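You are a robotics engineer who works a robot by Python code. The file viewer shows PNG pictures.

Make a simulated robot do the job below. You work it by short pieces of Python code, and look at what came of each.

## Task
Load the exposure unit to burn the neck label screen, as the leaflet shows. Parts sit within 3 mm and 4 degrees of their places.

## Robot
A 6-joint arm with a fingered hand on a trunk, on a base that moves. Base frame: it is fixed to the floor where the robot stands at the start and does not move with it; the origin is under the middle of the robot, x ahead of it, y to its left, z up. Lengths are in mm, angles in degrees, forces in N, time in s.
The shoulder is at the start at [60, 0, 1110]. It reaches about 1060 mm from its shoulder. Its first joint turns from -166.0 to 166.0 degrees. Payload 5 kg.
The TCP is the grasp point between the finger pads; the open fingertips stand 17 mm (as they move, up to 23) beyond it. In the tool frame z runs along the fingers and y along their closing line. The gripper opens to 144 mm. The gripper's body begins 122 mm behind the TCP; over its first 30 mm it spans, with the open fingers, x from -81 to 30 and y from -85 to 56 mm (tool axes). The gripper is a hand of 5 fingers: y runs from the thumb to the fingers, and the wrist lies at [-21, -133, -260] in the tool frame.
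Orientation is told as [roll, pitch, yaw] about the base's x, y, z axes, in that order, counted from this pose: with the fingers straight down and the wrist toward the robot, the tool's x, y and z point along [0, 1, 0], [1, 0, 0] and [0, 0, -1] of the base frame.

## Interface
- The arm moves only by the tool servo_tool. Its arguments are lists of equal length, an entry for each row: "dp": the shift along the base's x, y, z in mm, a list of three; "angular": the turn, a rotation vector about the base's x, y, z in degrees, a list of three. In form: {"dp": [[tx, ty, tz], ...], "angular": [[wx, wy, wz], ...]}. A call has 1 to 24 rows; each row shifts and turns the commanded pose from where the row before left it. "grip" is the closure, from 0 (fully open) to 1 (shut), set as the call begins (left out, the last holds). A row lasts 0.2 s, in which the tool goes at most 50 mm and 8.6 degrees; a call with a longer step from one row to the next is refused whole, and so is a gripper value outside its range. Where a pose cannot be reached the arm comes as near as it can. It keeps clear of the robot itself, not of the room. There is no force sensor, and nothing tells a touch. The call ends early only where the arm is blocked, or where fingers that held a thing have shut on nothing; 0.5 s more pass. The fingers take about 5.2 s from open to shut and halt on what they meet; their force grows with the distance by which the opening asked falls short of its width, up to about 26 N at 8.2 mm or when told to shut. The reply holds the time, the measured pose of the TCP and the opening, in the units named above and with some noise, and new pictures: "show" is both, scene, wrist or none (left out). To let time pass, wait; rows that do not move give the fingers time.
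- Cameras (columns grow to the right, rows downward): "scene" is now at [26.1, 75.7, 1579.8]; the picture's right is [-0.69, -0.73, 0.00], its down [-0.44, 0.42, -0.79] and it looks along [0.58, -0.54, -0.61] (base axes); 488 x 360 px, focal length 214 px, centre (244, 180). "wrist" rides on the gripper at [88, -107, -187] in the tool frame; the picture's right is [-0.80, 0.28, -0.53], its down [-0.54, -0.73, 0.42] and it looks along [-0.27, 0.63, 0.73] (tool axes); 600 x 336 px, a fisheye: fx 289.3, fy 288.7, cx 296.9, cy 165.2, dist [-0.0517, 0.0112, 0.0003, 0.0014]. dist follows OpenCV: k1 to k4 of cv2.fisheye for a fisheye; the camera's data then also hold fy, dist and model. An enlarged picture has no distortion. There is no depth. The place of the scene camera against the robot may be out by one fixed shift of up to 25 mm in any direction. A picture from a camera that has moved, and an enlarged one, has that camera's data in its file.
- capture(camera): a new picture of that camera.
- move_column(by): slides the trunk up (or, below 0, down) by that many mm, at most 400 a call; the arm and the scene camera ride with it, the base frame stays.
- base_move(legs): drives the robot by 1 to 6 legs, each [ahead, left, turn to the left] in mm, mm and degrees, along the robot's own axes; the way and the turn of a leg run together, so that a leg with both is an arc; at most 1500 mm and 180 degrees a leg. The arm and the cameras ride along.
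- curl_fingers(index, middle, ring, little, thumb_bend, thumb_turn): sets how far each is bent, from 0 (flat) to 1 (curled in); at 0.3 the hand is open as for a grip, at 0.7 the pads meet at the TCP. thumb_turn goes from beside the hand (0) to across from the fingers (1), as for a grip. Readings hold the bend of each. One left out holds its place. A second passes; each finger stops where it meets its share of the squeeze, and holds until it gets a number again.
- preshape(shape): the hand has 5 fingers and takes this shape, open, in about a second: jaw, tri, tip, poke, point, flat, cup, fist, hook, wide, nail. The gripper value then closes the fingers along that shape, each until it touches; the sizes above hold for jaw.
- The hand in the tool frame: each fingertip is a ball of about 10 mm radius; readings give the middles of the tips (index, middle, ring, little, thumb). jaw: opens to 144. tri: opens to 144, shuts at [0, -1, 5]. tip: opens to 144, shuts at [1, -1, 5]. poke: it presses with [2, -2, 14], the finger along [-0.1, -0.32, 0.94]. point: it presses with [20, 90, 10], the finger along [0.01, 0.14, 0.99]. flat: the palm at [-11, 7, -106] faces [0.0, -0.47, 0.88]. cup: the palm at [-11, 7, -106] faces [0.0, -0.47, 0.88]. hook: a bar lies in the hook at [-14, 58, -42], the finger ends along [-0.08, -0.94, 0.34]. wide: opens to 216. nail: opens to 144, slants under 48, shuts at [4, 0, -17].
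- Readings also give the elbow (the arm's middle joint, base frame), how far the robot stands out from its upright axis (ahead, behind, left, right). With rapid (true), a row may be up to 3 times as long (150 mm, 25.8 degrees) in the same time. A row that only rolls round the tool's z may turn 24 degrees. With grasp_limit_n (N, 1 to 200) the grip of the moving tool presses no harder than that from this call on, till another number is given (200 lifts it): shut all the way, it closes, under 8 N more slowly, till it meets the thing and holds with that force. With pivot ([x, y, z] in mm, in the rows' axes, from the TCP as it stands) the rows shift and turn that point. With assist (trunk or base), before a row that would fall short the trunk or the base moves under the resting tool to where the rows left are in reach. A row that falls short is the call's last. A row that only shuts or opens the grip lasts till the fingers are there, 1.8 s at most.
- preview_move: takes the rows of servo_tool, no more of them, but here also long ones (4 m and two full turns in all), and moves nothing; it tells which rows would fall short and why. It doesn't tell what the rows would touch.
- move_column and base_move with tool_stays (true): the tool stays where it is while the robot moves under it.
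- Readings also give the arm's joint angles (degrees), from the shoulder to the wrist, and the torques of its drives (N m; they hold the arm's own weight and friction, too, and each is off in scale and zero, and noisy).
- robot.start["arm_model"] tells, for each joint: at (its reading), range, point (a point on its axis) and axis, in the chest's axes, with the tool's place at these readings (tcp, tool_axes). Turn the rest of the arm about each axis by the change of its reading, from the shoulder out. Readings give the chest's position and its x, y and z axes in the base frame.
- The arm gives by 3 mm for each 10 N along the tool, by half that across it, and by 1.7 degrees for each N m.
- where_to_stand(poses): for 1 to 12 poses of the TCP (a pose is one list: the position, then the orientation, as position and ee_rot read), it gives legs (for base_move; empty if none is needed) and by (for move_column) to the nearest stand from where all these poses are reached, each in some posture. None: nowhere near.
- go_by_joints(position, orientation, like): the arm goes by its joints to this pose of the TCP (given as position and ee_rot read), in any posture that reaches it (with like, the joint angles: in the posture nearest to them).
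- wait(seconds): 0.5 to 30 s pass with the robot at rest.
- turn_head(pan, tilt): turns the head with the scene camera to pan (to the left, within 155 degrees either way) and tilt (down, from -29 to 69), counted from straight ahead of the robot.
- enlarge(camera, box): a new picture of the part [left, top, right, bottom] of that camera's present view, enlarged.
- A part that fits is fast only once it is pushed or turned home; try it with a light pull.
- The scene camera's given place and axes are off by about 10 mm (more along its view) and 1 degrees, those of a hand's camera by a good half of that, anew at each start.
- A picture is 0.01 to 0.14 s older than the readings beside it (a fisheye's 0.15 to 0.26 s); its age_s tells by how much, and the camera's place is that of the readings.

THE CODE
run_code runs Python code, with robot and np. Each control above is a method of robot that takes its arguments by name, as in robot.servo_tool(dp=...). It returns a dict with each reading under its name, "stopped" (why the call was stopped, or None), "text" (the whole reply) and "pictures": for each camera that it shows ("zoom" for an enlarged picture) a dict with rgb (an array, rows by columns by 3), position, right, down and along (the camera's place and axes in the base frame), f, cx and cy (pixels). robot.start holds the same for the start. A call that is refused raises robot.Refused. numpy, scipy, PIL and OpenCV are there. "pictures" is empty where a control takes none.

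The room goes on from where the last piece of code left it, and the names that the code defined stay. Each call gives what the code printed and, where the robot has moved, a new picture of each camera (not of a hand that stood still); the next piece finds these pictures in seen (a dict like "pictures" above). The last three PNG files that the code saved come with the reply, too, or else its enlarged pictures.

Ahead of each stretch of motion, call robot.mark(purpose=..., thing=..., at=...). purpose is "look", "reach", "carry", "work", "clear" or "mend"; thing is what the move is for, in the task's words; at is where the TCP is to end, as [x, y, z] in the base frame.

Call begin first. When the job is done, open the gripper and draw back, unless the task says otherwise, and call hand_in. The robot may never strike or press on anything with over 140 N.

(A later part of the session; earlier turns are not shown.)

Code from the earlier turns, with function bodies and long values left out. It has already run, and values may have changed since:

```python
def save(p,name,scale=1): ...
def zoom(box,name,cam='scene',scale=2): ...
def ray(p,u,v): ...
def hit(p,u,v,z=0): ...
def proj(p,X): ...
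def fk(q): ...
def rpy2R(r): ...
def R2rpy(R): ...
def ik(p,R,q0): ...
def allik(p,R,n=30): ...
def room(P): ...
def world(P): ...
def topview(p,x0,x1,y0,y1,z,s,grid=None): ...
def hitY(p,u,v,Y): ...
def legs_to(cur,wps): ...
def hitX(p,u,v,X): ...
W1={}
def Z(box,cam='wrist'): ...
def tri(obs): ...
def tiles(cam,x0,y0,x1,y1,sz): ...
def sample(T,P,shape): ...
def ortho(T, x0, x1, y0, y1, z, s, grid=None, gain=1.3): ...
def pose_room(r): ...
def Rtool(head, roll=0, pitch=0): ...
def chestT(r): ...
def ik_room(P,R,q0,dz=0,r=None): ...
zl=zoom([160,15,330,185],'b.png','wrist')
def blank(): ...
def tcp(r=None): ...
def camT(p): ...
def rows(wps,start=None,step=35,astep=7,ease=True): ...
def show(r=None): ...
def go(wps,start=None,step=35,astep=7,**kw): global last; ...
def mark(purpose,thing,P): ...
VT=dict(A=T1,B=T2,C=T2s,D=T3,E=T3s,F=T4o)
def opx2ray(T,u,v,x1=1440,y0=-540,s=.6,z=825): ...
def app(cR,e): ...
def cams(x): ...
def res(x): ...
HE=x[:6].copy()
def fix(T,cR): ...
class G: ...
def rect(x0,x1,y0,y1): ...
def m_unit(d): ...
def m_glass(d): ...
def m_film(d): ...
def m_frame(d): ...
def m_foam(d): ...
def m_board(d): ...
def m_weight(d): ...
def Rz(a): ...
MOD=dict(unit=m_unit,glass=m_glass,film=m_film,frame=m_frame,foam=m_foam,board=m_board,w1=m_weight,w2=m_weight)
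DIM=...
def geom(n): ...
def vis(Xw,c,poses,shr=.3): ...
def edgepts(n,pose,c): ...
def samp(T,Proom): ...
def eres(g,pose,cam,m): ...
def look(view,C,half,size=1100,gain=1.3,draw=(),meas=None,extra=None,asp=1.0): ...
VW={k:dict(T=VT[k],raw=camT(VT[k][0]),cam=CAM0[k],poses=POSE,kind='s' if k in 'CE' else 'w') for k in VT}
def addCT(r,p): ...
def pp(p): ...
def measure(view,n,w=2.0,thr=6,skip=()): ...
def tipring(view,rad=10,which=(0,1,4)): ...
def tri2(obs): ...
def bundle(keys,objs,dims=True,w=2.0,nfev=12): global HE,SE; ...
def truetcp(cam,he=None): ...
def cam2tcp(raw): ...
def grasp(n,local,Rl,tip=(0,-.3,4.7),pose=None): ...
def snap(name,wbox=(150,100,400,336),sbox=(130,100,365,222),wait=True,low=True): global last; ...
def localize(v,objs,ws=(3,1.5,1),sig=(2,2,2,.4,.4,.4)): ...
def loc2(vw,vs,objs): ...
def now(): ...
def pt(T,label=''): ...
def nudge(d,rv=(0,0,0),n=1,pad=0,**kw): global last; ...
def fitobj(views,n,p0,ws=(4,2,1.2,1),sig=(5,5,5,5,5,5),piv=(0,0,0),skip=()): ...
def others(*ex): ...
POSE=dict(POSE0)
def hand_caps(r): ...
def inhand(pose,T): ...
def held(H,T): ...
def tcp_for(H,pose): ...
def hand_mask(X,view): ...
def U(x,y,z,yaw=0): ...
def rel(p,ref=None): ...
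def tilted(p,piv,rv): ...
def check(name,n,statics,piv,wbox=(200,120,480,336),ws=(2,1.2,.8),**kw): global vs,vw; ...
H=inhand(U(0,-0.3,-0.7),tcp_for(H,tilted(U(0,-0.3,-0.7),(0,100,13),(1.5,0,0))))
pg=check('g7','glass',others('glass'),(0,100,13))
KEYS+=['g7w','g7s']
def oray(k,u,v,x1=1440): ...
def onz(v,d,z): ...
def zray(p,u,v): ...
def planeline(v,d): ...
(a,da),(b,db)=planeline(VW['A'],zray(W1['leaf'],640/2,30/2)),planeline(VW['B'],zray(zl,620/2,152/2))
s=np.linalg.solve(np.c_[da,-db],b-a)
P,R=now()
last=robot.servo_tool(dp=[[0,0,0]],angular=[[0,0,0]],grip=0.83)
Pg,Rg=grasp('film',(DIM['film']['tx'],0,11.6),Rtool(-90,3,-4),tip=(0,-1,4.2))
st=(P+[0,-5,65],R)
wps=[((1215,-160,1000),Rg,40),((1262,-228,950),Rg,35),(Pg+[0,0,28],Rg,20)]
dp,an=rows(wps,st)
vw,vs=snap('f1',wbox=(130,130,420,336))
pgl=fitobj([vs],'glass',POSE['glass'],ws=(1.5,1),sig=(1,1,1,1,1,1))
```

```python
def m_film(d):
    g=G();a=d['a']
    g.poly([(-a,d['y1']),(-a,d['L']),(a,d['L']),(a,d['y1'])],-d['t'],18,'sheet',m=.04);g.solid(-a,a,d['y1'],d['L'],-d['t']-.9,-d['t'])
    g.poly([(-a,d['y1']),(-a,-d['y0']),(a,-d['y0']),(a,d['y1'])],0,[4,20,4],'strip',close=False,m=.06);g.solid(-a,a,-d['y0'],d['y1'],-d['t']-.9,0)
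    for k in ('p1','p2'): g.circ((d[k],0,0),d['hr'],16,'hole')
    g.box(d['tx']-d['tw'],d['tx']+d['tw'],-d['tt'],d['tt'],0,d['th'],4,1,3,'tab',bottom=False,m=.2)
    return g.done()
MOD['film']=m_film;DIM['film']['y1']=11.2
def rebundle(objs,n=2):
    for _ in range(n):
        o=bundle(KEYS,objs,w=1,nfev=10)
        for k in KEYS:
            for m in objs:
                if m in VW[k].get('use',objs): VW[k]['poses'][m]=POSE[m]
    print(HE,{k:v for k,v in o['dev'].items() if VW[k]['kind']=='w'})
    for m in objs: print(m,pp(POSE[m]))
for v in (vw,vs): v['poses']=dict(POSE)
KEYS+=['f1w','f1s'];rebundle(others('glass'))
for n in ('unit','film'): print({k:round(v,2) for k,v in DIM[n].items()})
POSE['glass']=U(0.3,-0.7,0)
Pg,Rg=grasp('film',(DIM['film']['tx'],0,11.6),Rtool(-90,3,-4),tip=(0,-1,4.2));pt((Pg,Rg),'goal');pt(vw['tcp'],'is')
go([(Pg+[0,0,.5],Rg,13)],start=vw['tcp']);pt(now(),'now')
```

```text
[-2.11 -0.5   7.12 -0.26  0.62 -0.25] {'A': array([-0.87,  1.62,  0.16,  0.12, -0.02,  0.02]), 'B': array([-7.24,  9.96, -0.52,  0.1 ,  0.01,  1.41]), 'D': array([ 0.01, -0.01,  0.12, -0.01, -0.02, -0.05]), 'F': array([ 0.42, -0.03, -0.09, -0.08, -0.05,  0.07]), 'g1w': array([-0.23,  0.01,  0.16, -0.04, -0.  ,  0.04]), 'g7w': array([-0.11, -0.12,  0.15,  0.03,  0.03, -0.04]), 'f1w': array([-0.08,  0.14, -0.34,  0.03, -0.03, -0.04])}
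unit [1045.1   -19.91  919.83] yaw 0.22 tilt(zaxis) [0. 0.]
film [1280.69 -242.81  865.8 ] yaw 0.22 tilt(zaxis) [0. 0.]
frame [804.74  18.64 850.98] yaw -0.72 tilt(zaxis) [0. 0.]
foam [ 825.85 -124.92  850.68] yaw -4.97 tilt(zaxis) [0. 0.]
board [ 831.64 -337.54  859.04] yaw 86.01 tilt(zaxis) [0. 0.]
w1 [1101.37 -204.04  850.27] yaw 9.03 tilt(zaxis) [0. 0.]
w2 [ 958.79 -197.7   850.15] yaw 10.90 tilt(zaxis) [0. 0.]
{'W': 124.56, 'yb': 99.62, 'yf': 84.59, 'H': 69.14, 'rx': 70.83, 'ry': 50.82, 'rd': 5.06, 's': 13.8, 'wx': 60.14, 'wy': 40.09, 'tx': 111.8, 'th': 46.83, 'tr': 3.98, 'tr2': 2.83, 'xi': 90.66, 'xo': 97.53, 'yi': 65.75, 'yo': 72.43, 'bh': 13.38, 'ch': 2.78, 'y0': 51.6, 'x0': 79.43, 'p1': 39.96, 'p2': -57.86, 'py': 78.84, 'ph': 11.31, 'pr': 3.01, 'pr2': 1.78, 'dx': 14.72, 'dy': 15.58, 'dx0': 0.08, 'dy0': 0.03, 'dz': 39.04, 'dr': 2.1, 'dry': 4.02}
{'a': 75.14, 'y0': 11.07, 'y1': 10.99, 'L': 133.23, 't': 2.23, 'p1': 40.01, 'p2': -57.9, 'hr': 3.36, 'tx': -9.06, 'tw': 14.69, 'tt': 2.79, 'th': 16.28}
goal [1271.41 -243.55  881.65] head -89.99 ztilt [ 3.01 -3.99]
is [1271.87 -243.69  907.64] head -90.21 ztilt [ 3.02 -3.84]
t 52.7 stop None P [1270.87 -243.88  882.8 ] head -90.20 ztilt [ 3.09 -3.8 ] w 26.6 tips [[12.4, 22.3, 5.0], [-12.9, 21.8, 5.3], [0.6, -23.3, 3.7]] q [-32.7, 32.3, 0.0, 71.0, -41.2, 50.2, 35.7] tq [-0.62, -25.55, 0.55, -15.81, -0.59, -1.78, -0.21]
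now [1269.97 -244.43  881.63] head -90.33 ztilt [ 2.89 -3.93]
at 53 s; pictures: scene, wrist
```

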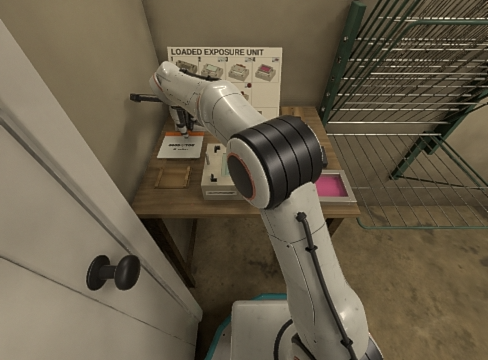

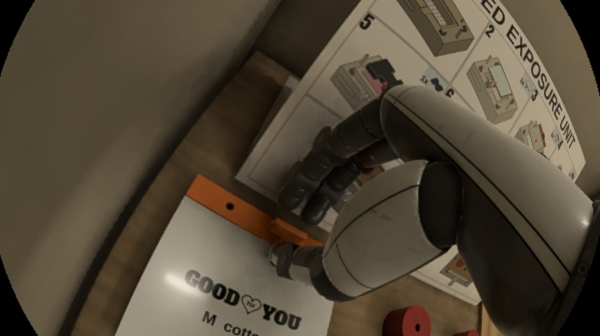

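```python
nudge((1.0,0.5,0.2),pad=5,grip=1.0)
H=inhand(POSE['film'],now())
pf=check('f2','film',others('film','glass'),(-9,0,11),wbox=(130,130,420,336),ws=(5,3,2,1));print(pp(POSE['film']));show()
P,R=vw['tcp']
for i in (0,1,4): print(i,(P+R@np.array(last['fingertips'][i])-pf[0])@pf[1])
save(look(vw,POSE['film'][0]+[0,30,10],110,1000,gain=1.3,draw=['film'],extra=tipring(vw)),'a.png')
```

```text
t 54.4 stop None P [1272.21 -243.94  882.5 ] head -90.00 ztilt [ 3.   -3.79] w 1.1 tips [[12.1, 8.8, 4.9], [-12.3, 9.1, 4.8], [-0.3, -12.0, 4.3]] q [-32.8, 32.2, 0.0, 71.1, -41.5, 50.3, 35.9] tq [-1.47, -26.27, 0.42, -15.14, -0.67, -1.47, -0.1]
now [1272.29 -243.51  881.99] head -90.25 ztilt [ 2.92 -3.93]
 loc w [ 1.27  0.46 -0.12 -0.03  0.   -0.09] 91 med 0.02
 loc s [-0.23  0.05  0.17 -0.    0.02 -0.  ] 413 med 0.11
 true tcp [1270.93 -243.37  882.59] head -90.18 ztilt [ 2.82 -3.9 ] minus read [-1.27  0.57 -0.01]
 predicted rel [ 233.34 -223.65  -53.44] yaw 0.05 tilt(zaxis) [ 0.1  -0.03]
 fit film [1281.03 -242.89  865.83] yaw -0.37 tilt(zaxis) [ 0.04 -1.21] sd [0.06 0.09 0.11 0.1  0.08 0.06] [(71, 0.03), (127, 0.1)]
 rel [ 235.07 -223.89  -54.  ] yaw -0.59 tilt(zaxis) [ 0.04 -1.21]
[1280.69 -242.81  865.8 ] yaw 0.22 tilt(zaxis) [0. 0.]
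t 54.9 stop None P [1272.21 -243.94  882.6 ] head -90.00 ztilt [ 3.   -3.79] w 1.3 tips [[12.1, 8.8, 4.9], [-12.3, 9.1, 4.8], [-0.3, -12.0, 4.3]] q [-32.9, 32.2, 0.0, 71.1, -41.6, 50.4, 35.9] tq [-0.86, -25.81, 0.13, -15.19, -0.53, -1.43, -0.06]
0 [ 2.25 -9.3  13.28]
1 [-22.12  -9.78  12.18]
4 [-10.23  11.38  11.4 ]
at 55 s; pictures: scene, wrist, a.png
```

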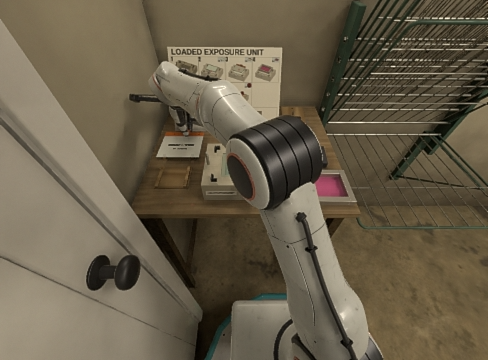

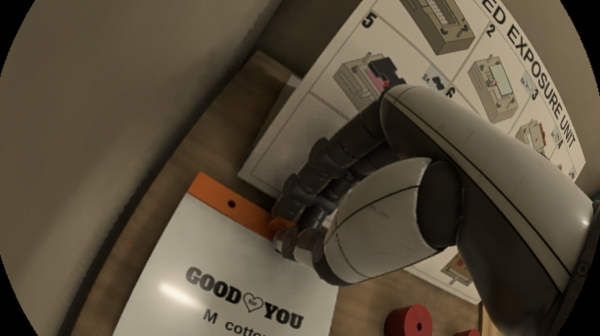

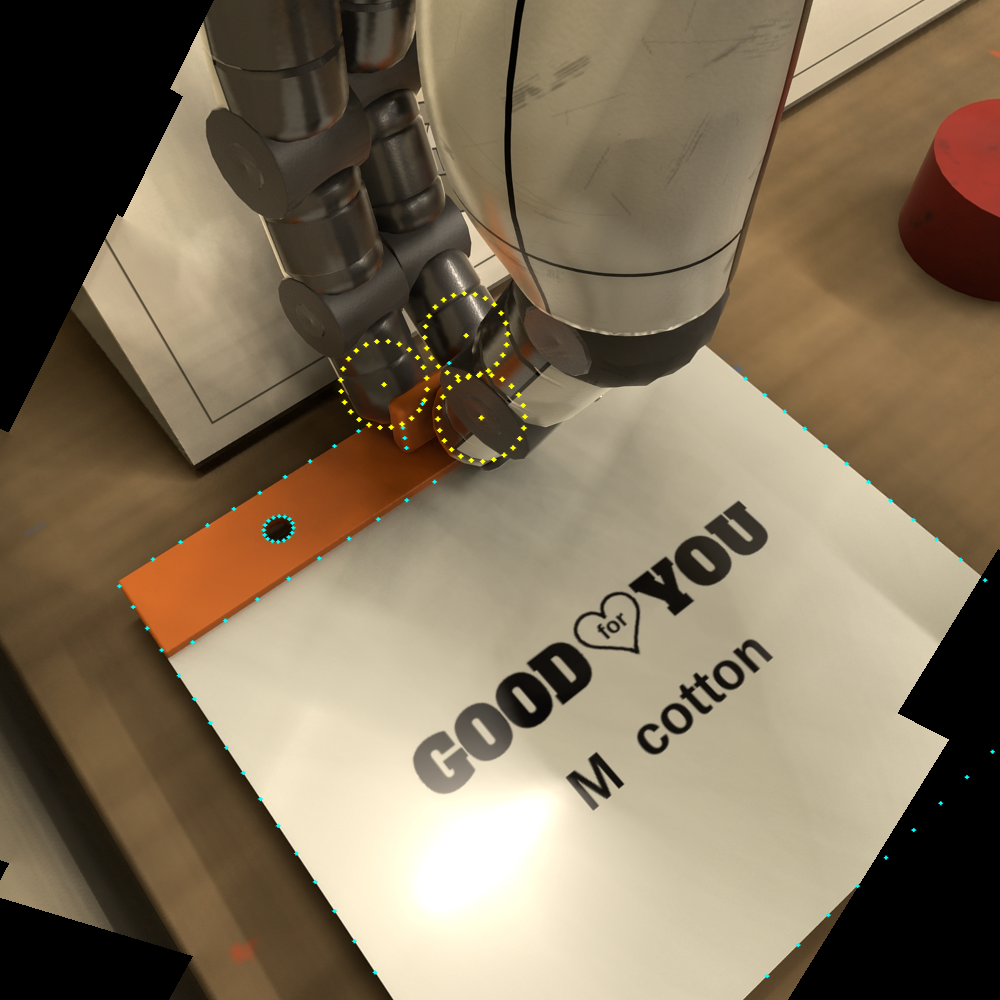

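```python
H=inhand(pf,vw['tcp']);py=DIM['unit']['py']
Pp,Rp=tcp_for(H,U(0,-py,3.0));pt((Pp,Rp),'place')
mark('carry','film',Pp)
P,R=vw['tcp']
go([(P+[0,0,12],R,6),(P+[0,5,75],R,25),((1245,-220,1000),Rp,35),((1200,-192,1008),Rp,40),((1070,-118,1008),Rp,40),(Pp+[4,-2,55],Rp,25),(Pp+[0,0,20],Rp,14)],start=(P,R))
POSE['film']=held(H,now())
WB=(130,130,420,336)
pf=check('f3','film',others('film','glass'),(-9,0,11),wbox=WB,ws=(5,3,2,1,.7));show()
save(look(vw,pf[0]+[10,30,0],110,1000,gain=1.3,draw=['film','unit']),'a.png');save(look(vs,pf[0]+[0,50,0],130,1200,gain=1.0,draw=['film','unit'],asp=.65),'b.png')
```

```text
place [1035.29  -98.98  939.59] head -89.59 ztilt [ 2.91 -5.07]
t 58.9 stop None P [1036.55  -99.17  957.6 ] head -89.40 ztilt [ 3.25 -5.05] w 0.6 tips [[12.1, 8.8, 4.9], [-12.3, 9.1, 4.8], [-0.3, -12.0, 4.3]] q [-15.6, -8.6, 0.0, 112.7, -23.9, 40.6, 13.8] tq [-0.91, -13.87, -0.21, -16.97, -0.22, -2.21, 0.06]
 loc w [-0.35  1.19 -0.62 -0.04  0.05 -0.01] 250 med 0.06
 loc s [0.02 0.02 0.12 0.   0.   0.01] 721 med 0.08
 true tcp [1037.36  -98.08  958.16] head -89.43 ztilt [ 3.12 -5.1 ] minus read [0.76 1.19 0.16]
 predicted rel [  2.12 -77.92  21.6 ] yaw 0.18 tilt(zaxis) [-0.19  0.04]
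 fit film [1047.89  -98.03  941.81] yaw 0.44 tilt(zaxis) [-1.34 -0.05] sd [0.08 0.1  0.12 0.1  0.1  0.07] [(71, 0.14), (125, 0.13)]
 rel [  2.49 -78.13  21.98] yaw 0.22 tilt(zaxis) [-1.34 -0.04]
t 59.4 stop None P [1036.59  -99.26  958.  ] head -89.40 ztilt [ 3.25 -5.05] w 0.6 tips [[12.1, 8.8, 4.9], [-12.3, 9.1, 4.8], [-0.3, -12.0, 4.3]] q [-15.6, -8.6, 0.0, 112.6, -24.0, 40.6, 13.9] tq [-0.94, -13.91, 0.17, -17.91, -0.26, -2.33, -0.03]
at 59 s; pictures: scene, wrist, a.png, b.png
```

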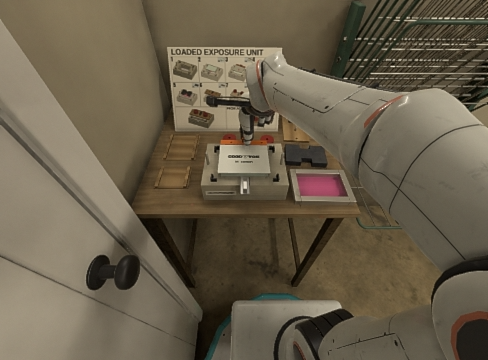

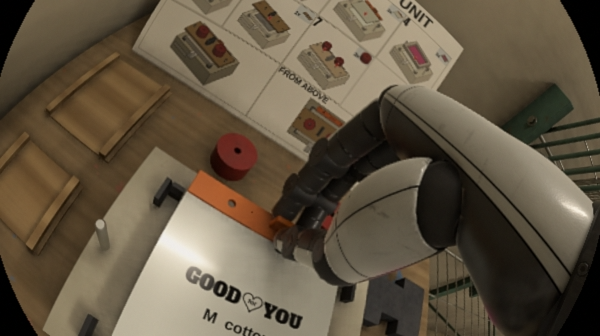

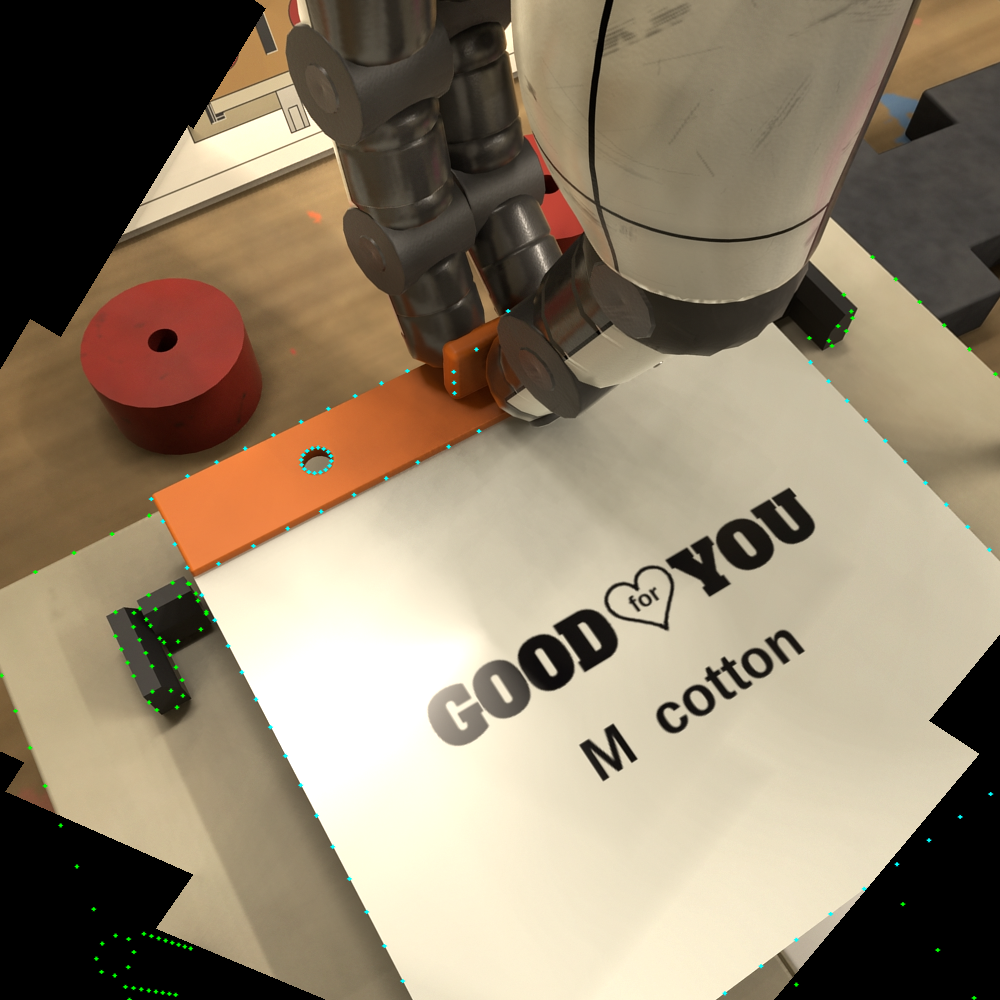

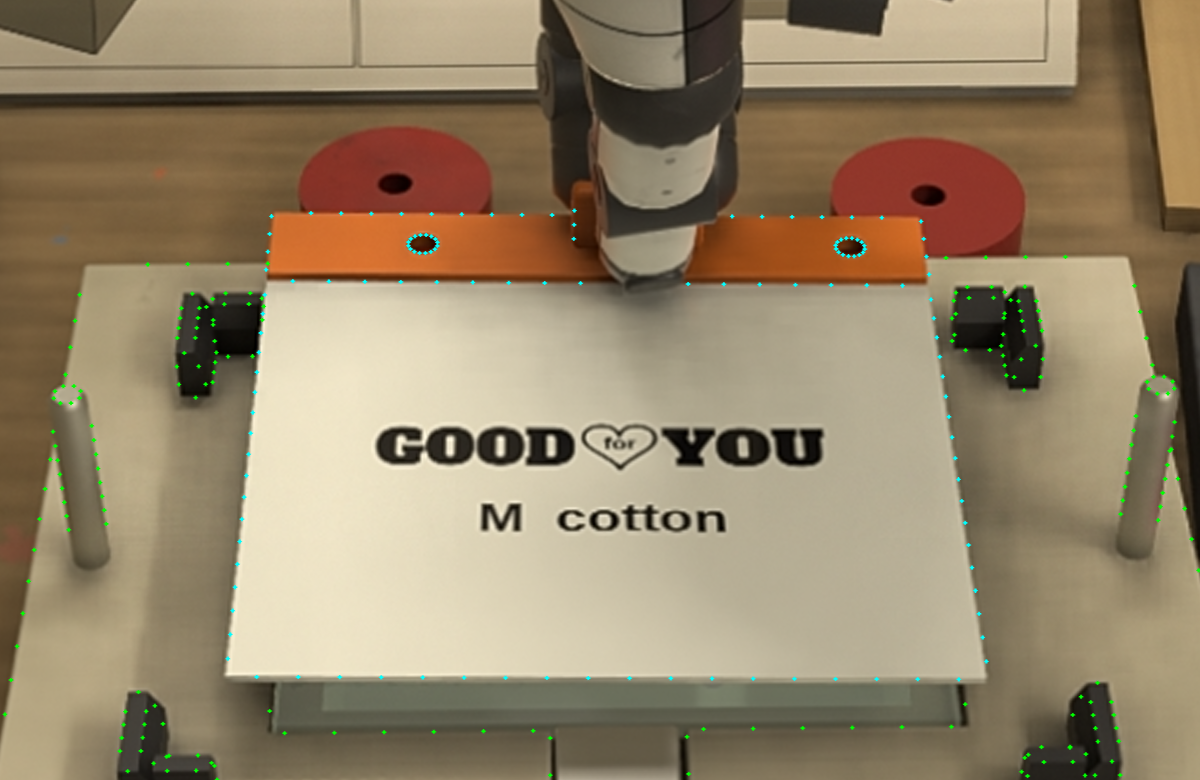

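```python
H=inhand(pf,vw['tcp'])
go([tcp_for(H,U(0,-py,15.8))],start=vw['tcp'],step=4,astep=1)
pf=check('f4','film',others('film','glass'),(-9,0,11),wbox=WB,ws=(2,1,.7));show()
def holes(p,xs,z):
    t,R=rel(p);return [t+R@np.array([x,0,z]) for x in xs]
print(holes(pf,(40.0,-57.9),-3))
save(look(vw,pf[0]+[40,0,0],50,700,gain=1.3,draw=['film','unit']),'a.png');save(look(vs,pf[0]+[0,0,0],100,1200,gain=1.0,asp=.35),'b.png')
```

```text
t 60.2 stop None P [1035.16  -98.26  954.8 ] head -89.30 ztilt [ 1.86 -5.17] w 0.6 tips [[12.1, 8.8, 4.9], [-12.3, 9.1, 4.8], [-0.3, -12.0, 4.3]] q [-16.1, -8.2, 0.0, 112.9, -26.3, 40.6, 15.5] tq [-1.04, -13.09, -0.02, -17.71, -0.3, -2.1, -0.12]
 loc w [-0.55  0.84  0.69 -0.03  0.05  0.01] 240 med 0.05
 loc s [ 0.02 -0.02  0.12 -0.    0.    0.01] 709 med 0.08
 true tcp [1035.6   -98.65  953.29] head -89.36 ztilt [ 1.8  -5.14] minus read [ 0.4  -0.3  -1.51]
 predicted rel [  0.35 -78.71  16.87] yaw 0.18 tilt(zaxis) [-0.02 -0.02]
 fit film [1045.69  -98.6   936.52] yaw 0.35 tilt(zaxis) [ 0.04 -0.07] sd [0.07 0.09 0.11 0.09 0.1  0.07] [(71, 0.1), (124, 0.11)]
 rel [  0.29 -78.69  16.69] yaw 0.13 tilt(zaxis) [ 0.04 -0.07]
t 60.7 stop None P [1035.2   -98.35  954.8 ] head -89.30 ztilt [ 1.86 -5.07] w 0.6 tips [[12.1, 8.8, 4.9], [-12.3, 9.1, 4.8], [-0.3, -12.0, 4.3]] q [-16.1, -8.2, 0.0, 112.9, -26.4, 40.6, 15.5] tq [-0.98, -13.65, 0.53, -16.75, -0.22, -2.16, -0.1]
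[array([ 40.28, -78.6 ,  13.67]), array([-57.62, -78.82,  13.73])]
at 61 s; pictures: scene, wrist, a.png, b.png
```

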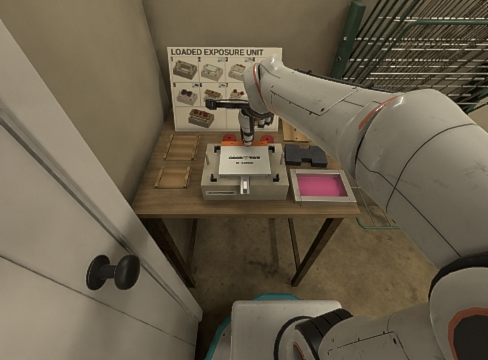

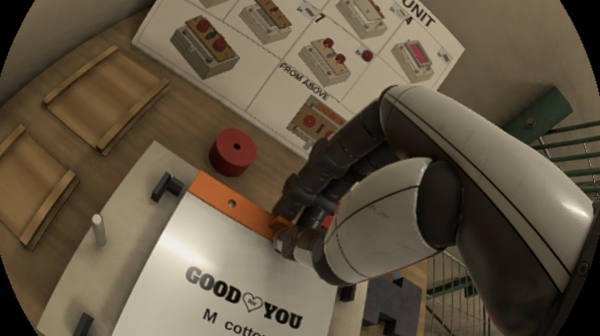

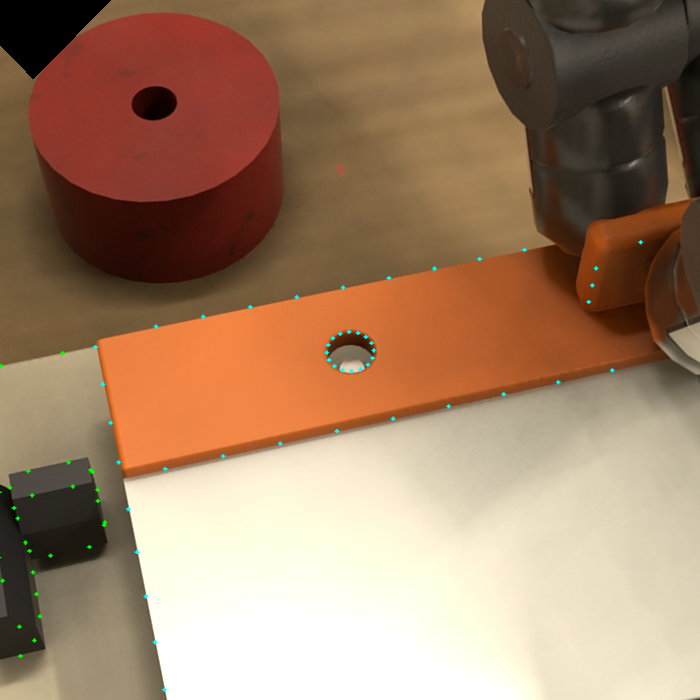

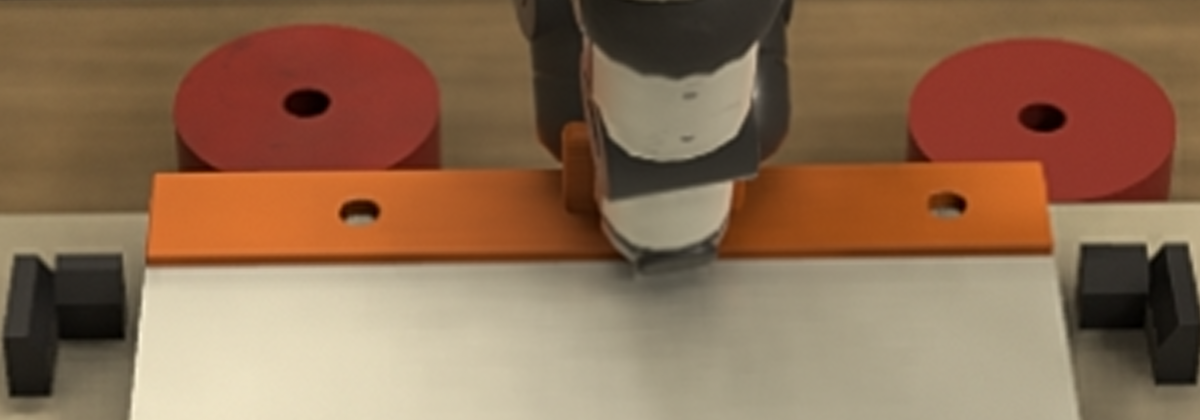

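```python
H=inhand(pf,vw['tcp'])
nudge((-0.1,-0.1,-13.3),n=5)
pf=check('f5','film',others('film','glass'),(-9,0,11),wbox=WB,ws=(2,1,.7));show()
print(holes(pf,(40.0,-57.9),-3))
save(look(vw,pf[0]+[30,20,0],80,900,gain=1.3),'a.png');save(look(vs,pf[0]+[0,60,0],120,1200,gain=1.0,asp=.65),'b.png')
```

```text
t 62.0 stop None P [1035.9   -99.68  940.3 ] head -89.30 ztilt [ 1.96 -5.07] w 0.5 tips [[12.1, 8.8, 4.9], [-12.3, 9.1, 4.8], [-0.3, -12.0, 4.3]] q [-16.0, -7.9, 0.0, 114.5, -26.3, 38.3, 16.8] tq [-0.91, -13.4, 0.06, -14.44, -0.24, -1.52, -0.21]
now [1034.97  -99.62  940.58] head -89.42 ztilt [ 1.91 -5.21]
 loc w [-0.45  0.85 -0.29  0.   -0.02 -0.1 ] 249 med 0.05
 loc s [ 0.08  0.14  0.09  0.01 -0.    0.  ] 733 med 0.08
 true tcp [1034.94  -98.64  940.19] head -89.35 ztilt [ 1.88 -5.18] minus read [-0.96  1.04 -0.11]
 predicted rel [ -0.35 -78.69   3.61] yaw 0.14 tilt(zaxis) [-0.04 -0.03]
 fit film [1044.92  -98.75  923.38] yaw 0.28 tilt(zaxis) [-0.09 -0.26] sd [0.09 0.09 0.12 0.09 0.1  0.07] [(66, 0.1), (117, 0.12)]
 rel [ -0.48 -78.84   3.55] yaw 0.06 tilt(zaxis) [-0.09 -0.26]
t 62.5 stop None P [1035.9   -99.68  940.3 ] head -89.30 ztilt [ 1.96 -5.07] w 0.5 tips [[12.1, 8.8, 4.9], [-12.3, 9.1, 4.8], [-0.3, -12.0, 4.3]] q [-16.0, -7.9, 0.0, 114.5, -26.3, 38.3, 16.8] tq [-0.39, -12.46, 0.52, -15.43, -0.26, -1.38, -0.24]
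[array([ 39.52, -78.79,   0.61]), array([-58.38, -78.89,   0.46])]
at 63 s; pictures: scene, wrist, a.png, b.png
```

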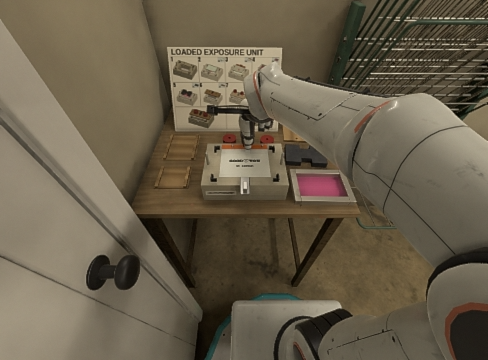

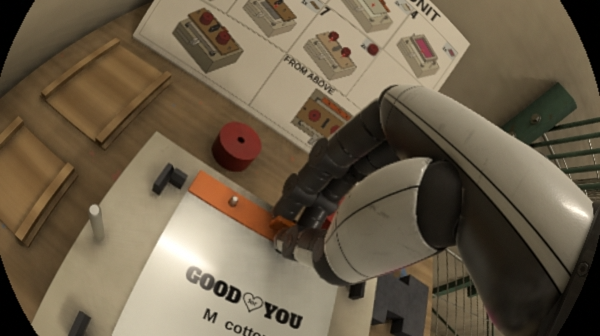

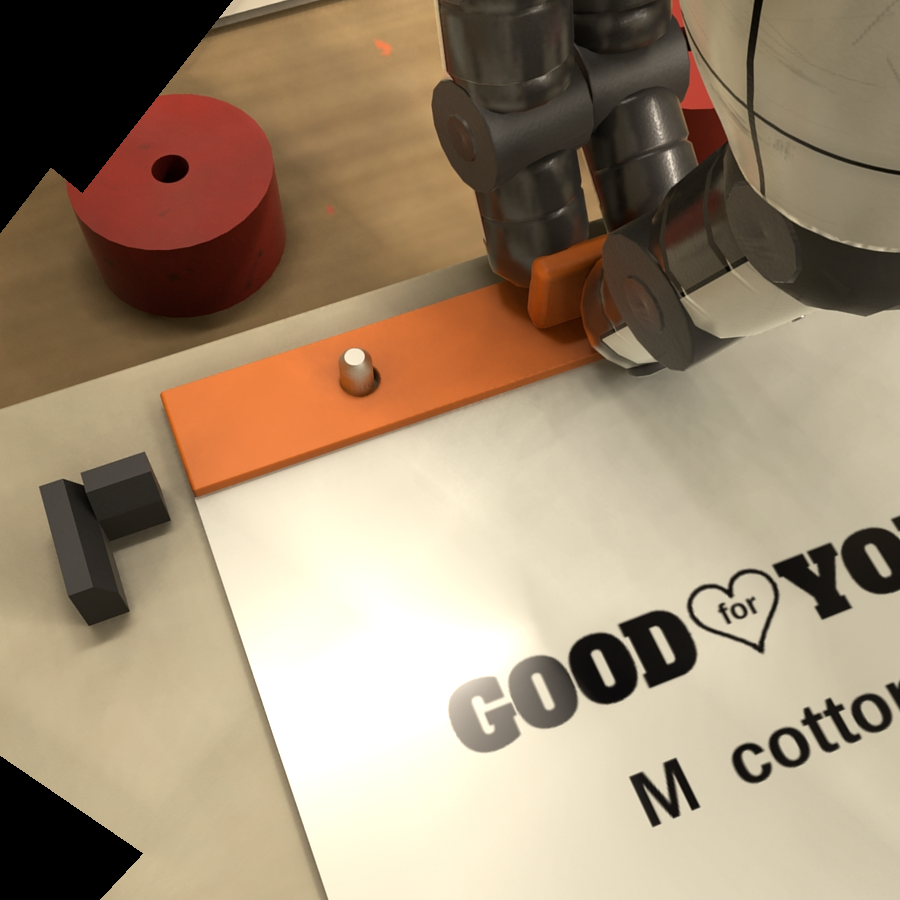

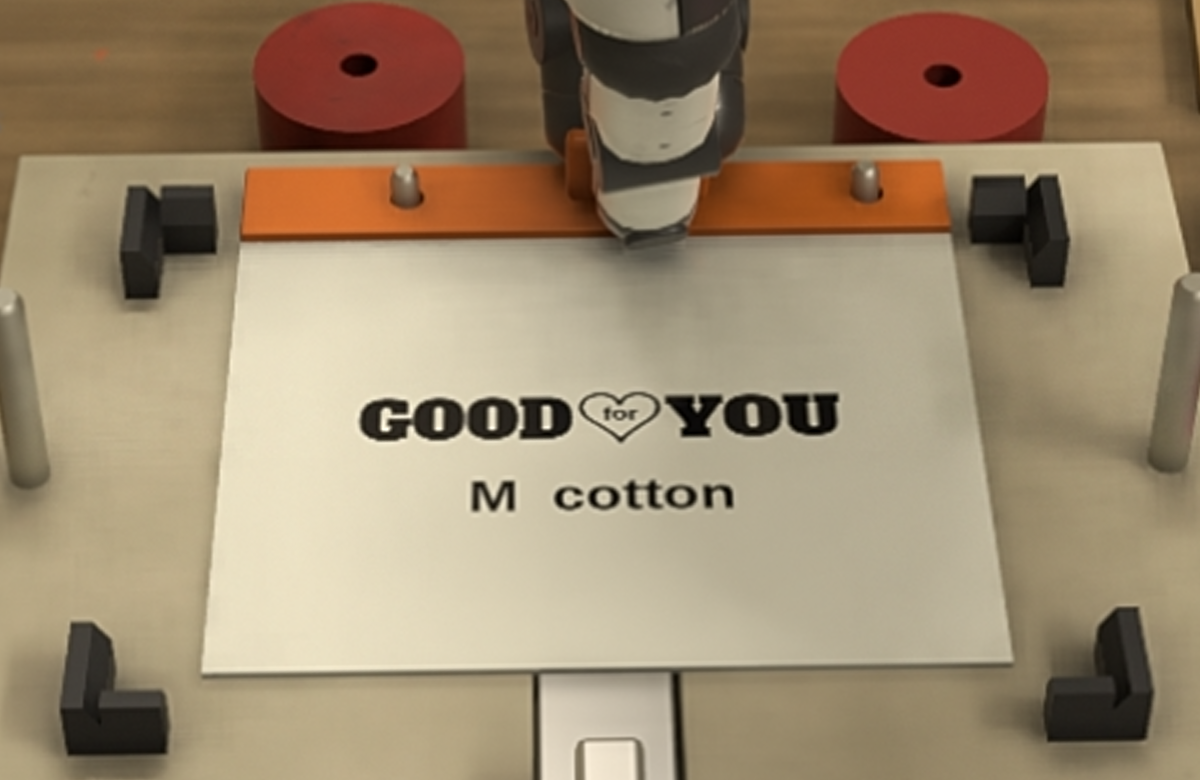

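```python
POSE['film']=U(-0.3,-py,3.3)
print({k:round(v,2) for k,v in DIM['frame'].items()})
d=DIM['frame'];yr=d['b']-d['w']/2
for x0 in (21,-21):
    Pg,Rg=grasp('frame',(x0,yr,12.6),Rtool(-90,0,-7.5),tip=(0,-1,4.2));pt((Pg,Rg))
    for dz in (0,-40,-70):
        print(x0,dz,ik_room(Pg,Rg,last['joint angles'],dz),ik_room(Pg+[0,0,100],Rg,last['joint angles'],dz))
```

```text
{'a': 89.6, 'b': 64.56, 'h': 18.78, 'w': 17.37, 'mz': 0.71}
 [826.44  73.8  867.88] head -90.72 ztilt [-0.09 -7.48]
21 0 (array([ 23.73, -36.84,   0.  , 147.  ,  21.24,  37.13, -53.13]), np.float64(4.58872728945377)) (array([ 23.79, -40.39,   0.  , 135.39,   8.72,  52.53, -46.91]), np.float64(9.521425304287858e-13))
21 -40 (array([ 23.78, -39.54,   0.  , 143.32,  15.62,  43.08, -49.78]), np.float64(7.730057535204585e-13)) (array([ 23.8 , -39.98,   0.  , 129.6 ,   5.12,  58.5 , -46.  ]), np.float64(4.288865680286791e-13))
21 -70 (array([ 23.79, -40.21,   0.  , 139.47,  11.87,  47.89, -48.05]), np.float64(2.13605164062529e-13)) (array([ 23.8 , -39.26,   0.  , 125.02,   2.72,  62.87, -45.66]), np.float64(1.5994623039771416e-13))
 [784.44  74.33 867.88] head -90.72 ztilt [-0.09 -7.48]
-21 0 (array([ 33.37, -33.46,   0.  , 145.64,  30.2 ,  40.82, -70.01]), np.float64(5.507667058891132e-13)) (array([ 33.39, -36.65,   0.  , 133.37,  15.65,  55.8 , -60.73]), np.float64(4.021095740520323e-12))
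-21 -40 (array([ 33.38, -35.46,   0.  , 141.09,  23.25,  46.91, -65.1 ]), np.float64(4.698547984122752e-13)) (array([ 33.39, -36.47,   0.  , 127.7 ,  11.66,  61.55, -58.99]), np.float64(1.4927447341082302e-12))
-21 -70 (array([ 33.38, -36.3 ,   0.  , 137.35,  19.14,  51.4 , -62.58]), np.float64(2.580259883511651e-13)) (array([ 33.4 , -35.9 ,   0.  , 123.18,   9.01,  65.78, -58.08]), np.float64(3.0413020322531085e-13))
at 63 s; pictures: none, as the robot has not moved
```

```python
def prev(wps,start=None):
    dp,an=rows(wps,start,step=400,astep=60);return robot.preview_move(dp=dp,angular=an)['text'].split('fingertips')[0]
for x0 in (21,-21):
  for pit in (-7.5,-4):
    Pg,Rg=grasp('frame',(x0,yr,12.6),Rtool(-90,0,pit),tip=(0,-1,4.2))
    for dz in (0,50):
        print(x0,pit,dz,prev([((1035,-99,1010+dz),None),(Pg+[0,0,130+dz],Rg),(Pg+[0,0,60+dz],Rg),(Pg+[0,0,dz],Rg)]))
    Pp,Rp=grasp('frame',(x0,yr,12.6),Rtool(-90,0,pit-2),tip=(0,-1,4.2),pose=U(0,0,1))
    print('  place',prev([((1035,-99,1010),None),(Pp+[-150,0,70],Rp),(Pp+[-75,0,70],Rp),(Pp+[0,0,70],Rp),(Pp,Rp)]))
```

```text
21 -7.5 0 would fall short: row 2, 3, 4 (row 2: the arm would meet the robot's body; short by 120.0 mm and 1.0 degrees; no clear posture reaches the last pose from here; it does with the base -71.0 mm ahead and 71.0 to the left; it does with the tool turned by [14.0, -6.0, 0.0] degrees about the base axes; with assist the robot looks for a place from which the rows are in reach)

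21 -7.5 50 would fall short: row 2, 3, 4 (row 2: the arm would meet the robot's body; short by 117.0 mm and 1.0 degrees; no clear posture reaches the last pose from here; it does with the base -71.0 mm ahead and 71.0 to the left; it does with the tool turned by [27.0, -13.0, 0.0] degrees about the base axes; with assist the robot looks for a place from which the rows are in reach)

  place would fall short: row 2, 3, 4, 5 (row 2: the arm would meet the robot's body; short by 59.0 mm and 1.0 degrees; another posture of the arm reaches the last pose; with assist the robot looks for a place from which the rows are in reach)

21 -4 0 would fall short: row 2, 3, 4 (row 2: the arm would meet the robot's body; short by 106.0 mm and 1.0 degrees; no clear posture reaches the last pose from here; it does with the base 0.0 mm ahead and 100.0 to the left; it does with the tool turned by [14.0, -6.0, 0.0] degrees about the base axes; with assist the robot looks for a place from which the rows are in reach)

21 -4 50 would fall short: row 2, 3, 4 (row 2: the arm would meet the robot's body; short by 99.0 mm and 1.0 degrees; no clear posture reaches the last pose from here; it does with the base -71.0 mm ahead and 71.0 to the left; it does with the tool turned by [14.0, -6.0, 0.0] degrees about the base axes; with assist the robot looks for a place from which the rows are in reach)

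  place would fall short: row 2, 3, 4, 5 (row 2: the arm would meet the robot's body; short by 46.0 mm and 1.0 degrees; another posture of the arm reaches the last pose; with assist the robot looks for a place from which the rows are in reach)

-21 -7.5 0 would fall short: row 2, 3, 4 (row 2: the arm would meet the robot's body; short by 135.0 mm and 1.0 degrees; no clear posture reaches the last pose from here; it does with the base 0.0 mm ahead and 100.0 to the left; it does with the tool turned by [14.0, -6.0, 0.0] degrees about the base axes; with assist the robot looks for a place from which the rows are in reach)

-21 -7.5 50 would fall short: row 2, 3, 4 (row 2: the arm would meet the robot's body; short by 130.0 mm and 1.0 degrees; no clear posture reaches the last pose from here; it does with the base 0.0 mm ahead and 100.0 to the left; it does with the tool turned by [14.0, -6.0, 0.0] degrees about the base axes; with assist the robot looks for a place from which the rows are in reach)

  place would fall short: row 2, 3, 4, 5 (row 2: the arm would meet the robot's body; short by 69.0 mm and 2.0 degrees; the last pose is in reach with the trunk moved by 50.0 mm; with assist the robot looks for a place from which the rows are in reach)

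-21 -4 0 would fall short: row 2, 3, 4 (row 2: the arm would meet the robot's body; short by 119.0 mm and 1.0 degrees; no clear posture reaches the last pose from here; it does with the base 0.0 mm ahead and 100.0 to the left; it does with the tool turned by [14.0, -6.0, 0.0] degrees about the base axes; with assist the robot looks for a place from which the rows are in reach)

-21 -4 50 would fall short: row 2, 3, 4 (row 2: the arm would meet the robot's body; short by 113.0 mm and 1.0 degrees; the last pose is in reach with the trunk moved by -300.0 mm; with assist the robot looks for a place from which the rows are in reach)

  place would fall short: row 2, 3, 4, 5 (row 2: the arm would meet the robot's body; short by 55.0 mm and 0.0 degrees; the last pose is in reach with the trunk moved by 50.0 mm; with assist the robot looks for a place from which the rows are in reach)
at 63 s; pictures: scene, wrist
```

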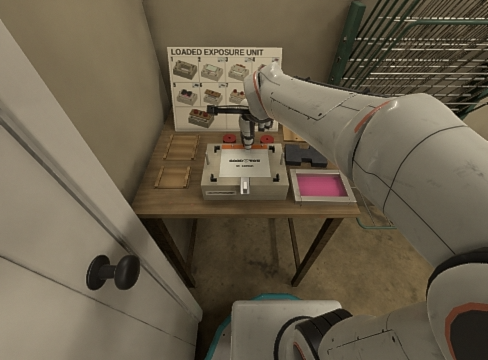

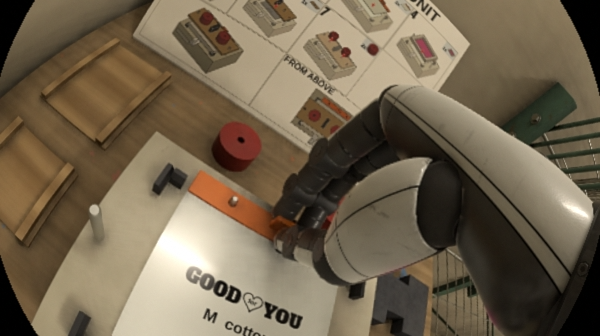

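```python
Pg,Rg=grasp('frame',(21,yr,12.6),Rtool(-90,0,-7.5),tip=(0,-1,4.2))
Pp,Rp=grasp('frame',(21,yr,12.6),Rtool(-90,0,-12),tip=(0,-1,4.2),pose=U(0,0,1))
for b in (120,140,160):
    o=np.array([0,-b,0])
    print(b,prev([((1035,-99,1010),None),(Pg+o+[0,0,130],Rg),(Pg+o,Rg),(Pg+o+[0,0,70],Rg),(Pg+o+[0,0,140],Rp),(Pg+o+[70,-10,140],Rp),(Pp+o+[-100,10,70],Rp),(Pp+o+[0,0,70],Rp),(Pp+o,Rp)]))
```

```text
120 every row is in reach

140 every row is in reach

160 every row is in reach
at 63 s; pictures: scene, wrist
```

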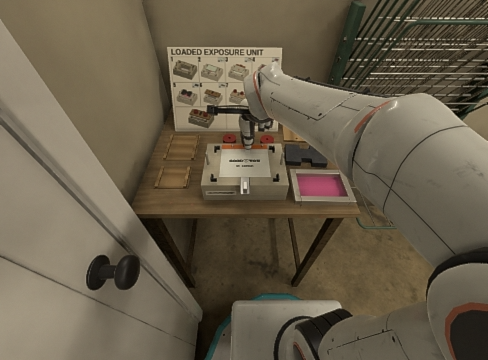

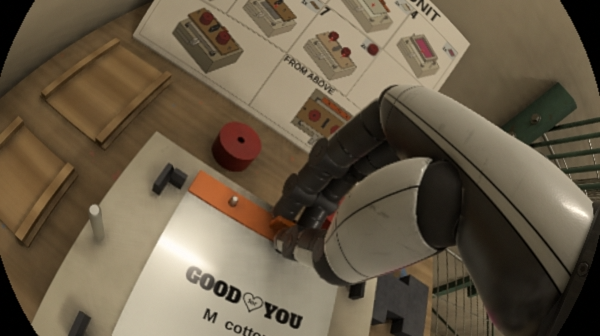

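```python
P,R=vw['tcp']
mark('clear','film',P+[0,0,65])
last=robot.servo_tool(dp=[[0,0,0]],angular=[[0,0,0]],grip=0.86);show()
go([(P+[0,0,20],R,12),(P+[-5,3,68],R,25)],start=(P,R),grip=0.76)
mark('reach','screen',Pg)
last=robot.base_move(legs=[[-140,0,0]]);show();print(pose_room(last))
go([((900,66,1003),Rg,40),(Pg+[15,0,95],Rg,35),(Pg+[0,0,26],Rg,20)],start=now())
SB=(140,85,345,190)
vw,vs=snap('s1',wbox=WB,sbox=SB)
for v in (vw,vs): v['poses']=dict(POSE)
loc2(vw,vs,others('glass'))
pf=fitobj([vw,vs],'film',POSE['film'],ws=(1.5,1));print(pp(rel(pf)))
save(look(vw,POSE['frame'][0]+[30,20,10],130,1000,gain=1.3,draw=['frame','unit','foam'],extra=tipring(vw)),'a.png');save(look(vs,(950,-20,900),250,1300,gain=1.0,draw=['frame'],asp=.6),'b.png')
```

```text
t 64.0 stop None P [1034.6   -98.73  940.8 ] head -89.30 ztilt [ 2.06 -5.07] w 23.4 tips [[12.4, 19.8, 5.7], [-11.9, 20.7, 5.6], [0.0, -23.7, 4.0]] q [-16.0, -7.9, 0.0, 114.3, -26.3, 38.6, 16.6] tq [-1.36, -11.87, 0.36, -14.42, -0.21, -1.55, -0.27]
t 66.0 stop None P [1030.58  -96.58 1008.4 ] head -89.30 ztilt [ 1.96 -5.07] w 32.5 tips [[14.1, 26.4, 5.6], [-12.5, 27.0, 7.1], [0.4, -29.0, 6.1]] q [-15.5, -9.7, 0.0, 106.7, -25.8, 49.2, 9.1] tq [-1.05, -13.2, 0.25, -17.06, -0.33, -2.14, -0.03]
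t 67.6 stop None P [1030.23   41.63 1007.6 ] head -89.30 ztilt [ 1.96 -5.07] w 32.5 tips [[14.1, 26.4, 5.6], [-12.2, 27.8, 6.1], [0.4, -29.0, 6.1]] q [-15.5, -9.7, 0.0, 106.8, -25.7, 49.1, 9.1] tq [-0.25, -13.53, 0.24, -16.85, -0.27, -2.22, -0.16]
[891.41 633.22 -89.72]
t 70.6 stop None P [826.26  73.2  891.8 ] head -90.70 ztilt [ 0.01 -7.48] w 32.5 tips [[14.1, 26.4, 5.6], [-12.2, 27.8, 6.1], [0.4, -29.0, 6.1]] q [14.4, -13.8, 0.0, 127.7, 16.5, 28.1, -38.5] tq [-0.97, -10.43, 0.17, -15.92, 0.53, -1.77, -0.1]
 loc w [-1.73 -1.27 -0.22 -0.24  0.06  0.03] 91 med 0.14
 loc s [-0.67 -0.06  0.4   0.    0.02 -0.02] 872 med 0.13
 true tcp [828.45  74.16 892.47] head -90.86 ztilt [-0.2  -7.45] minus read [2.19 0.96 0.67]
 fit film [1045.02 -100.25  922.55] yaw 0.19 tilt(zaxis) [ 0.07 -0.03] sd [0.11 0.7  0.47 0.1  0.15 0.11] [(129, 0.05)]
[ -0.39 -80.34   2.73] yaw -0.04 tilt(zaxis) [ 0.07 -0.03]
at 71 s; pictures: scene, wrist, a.png, b.png
```

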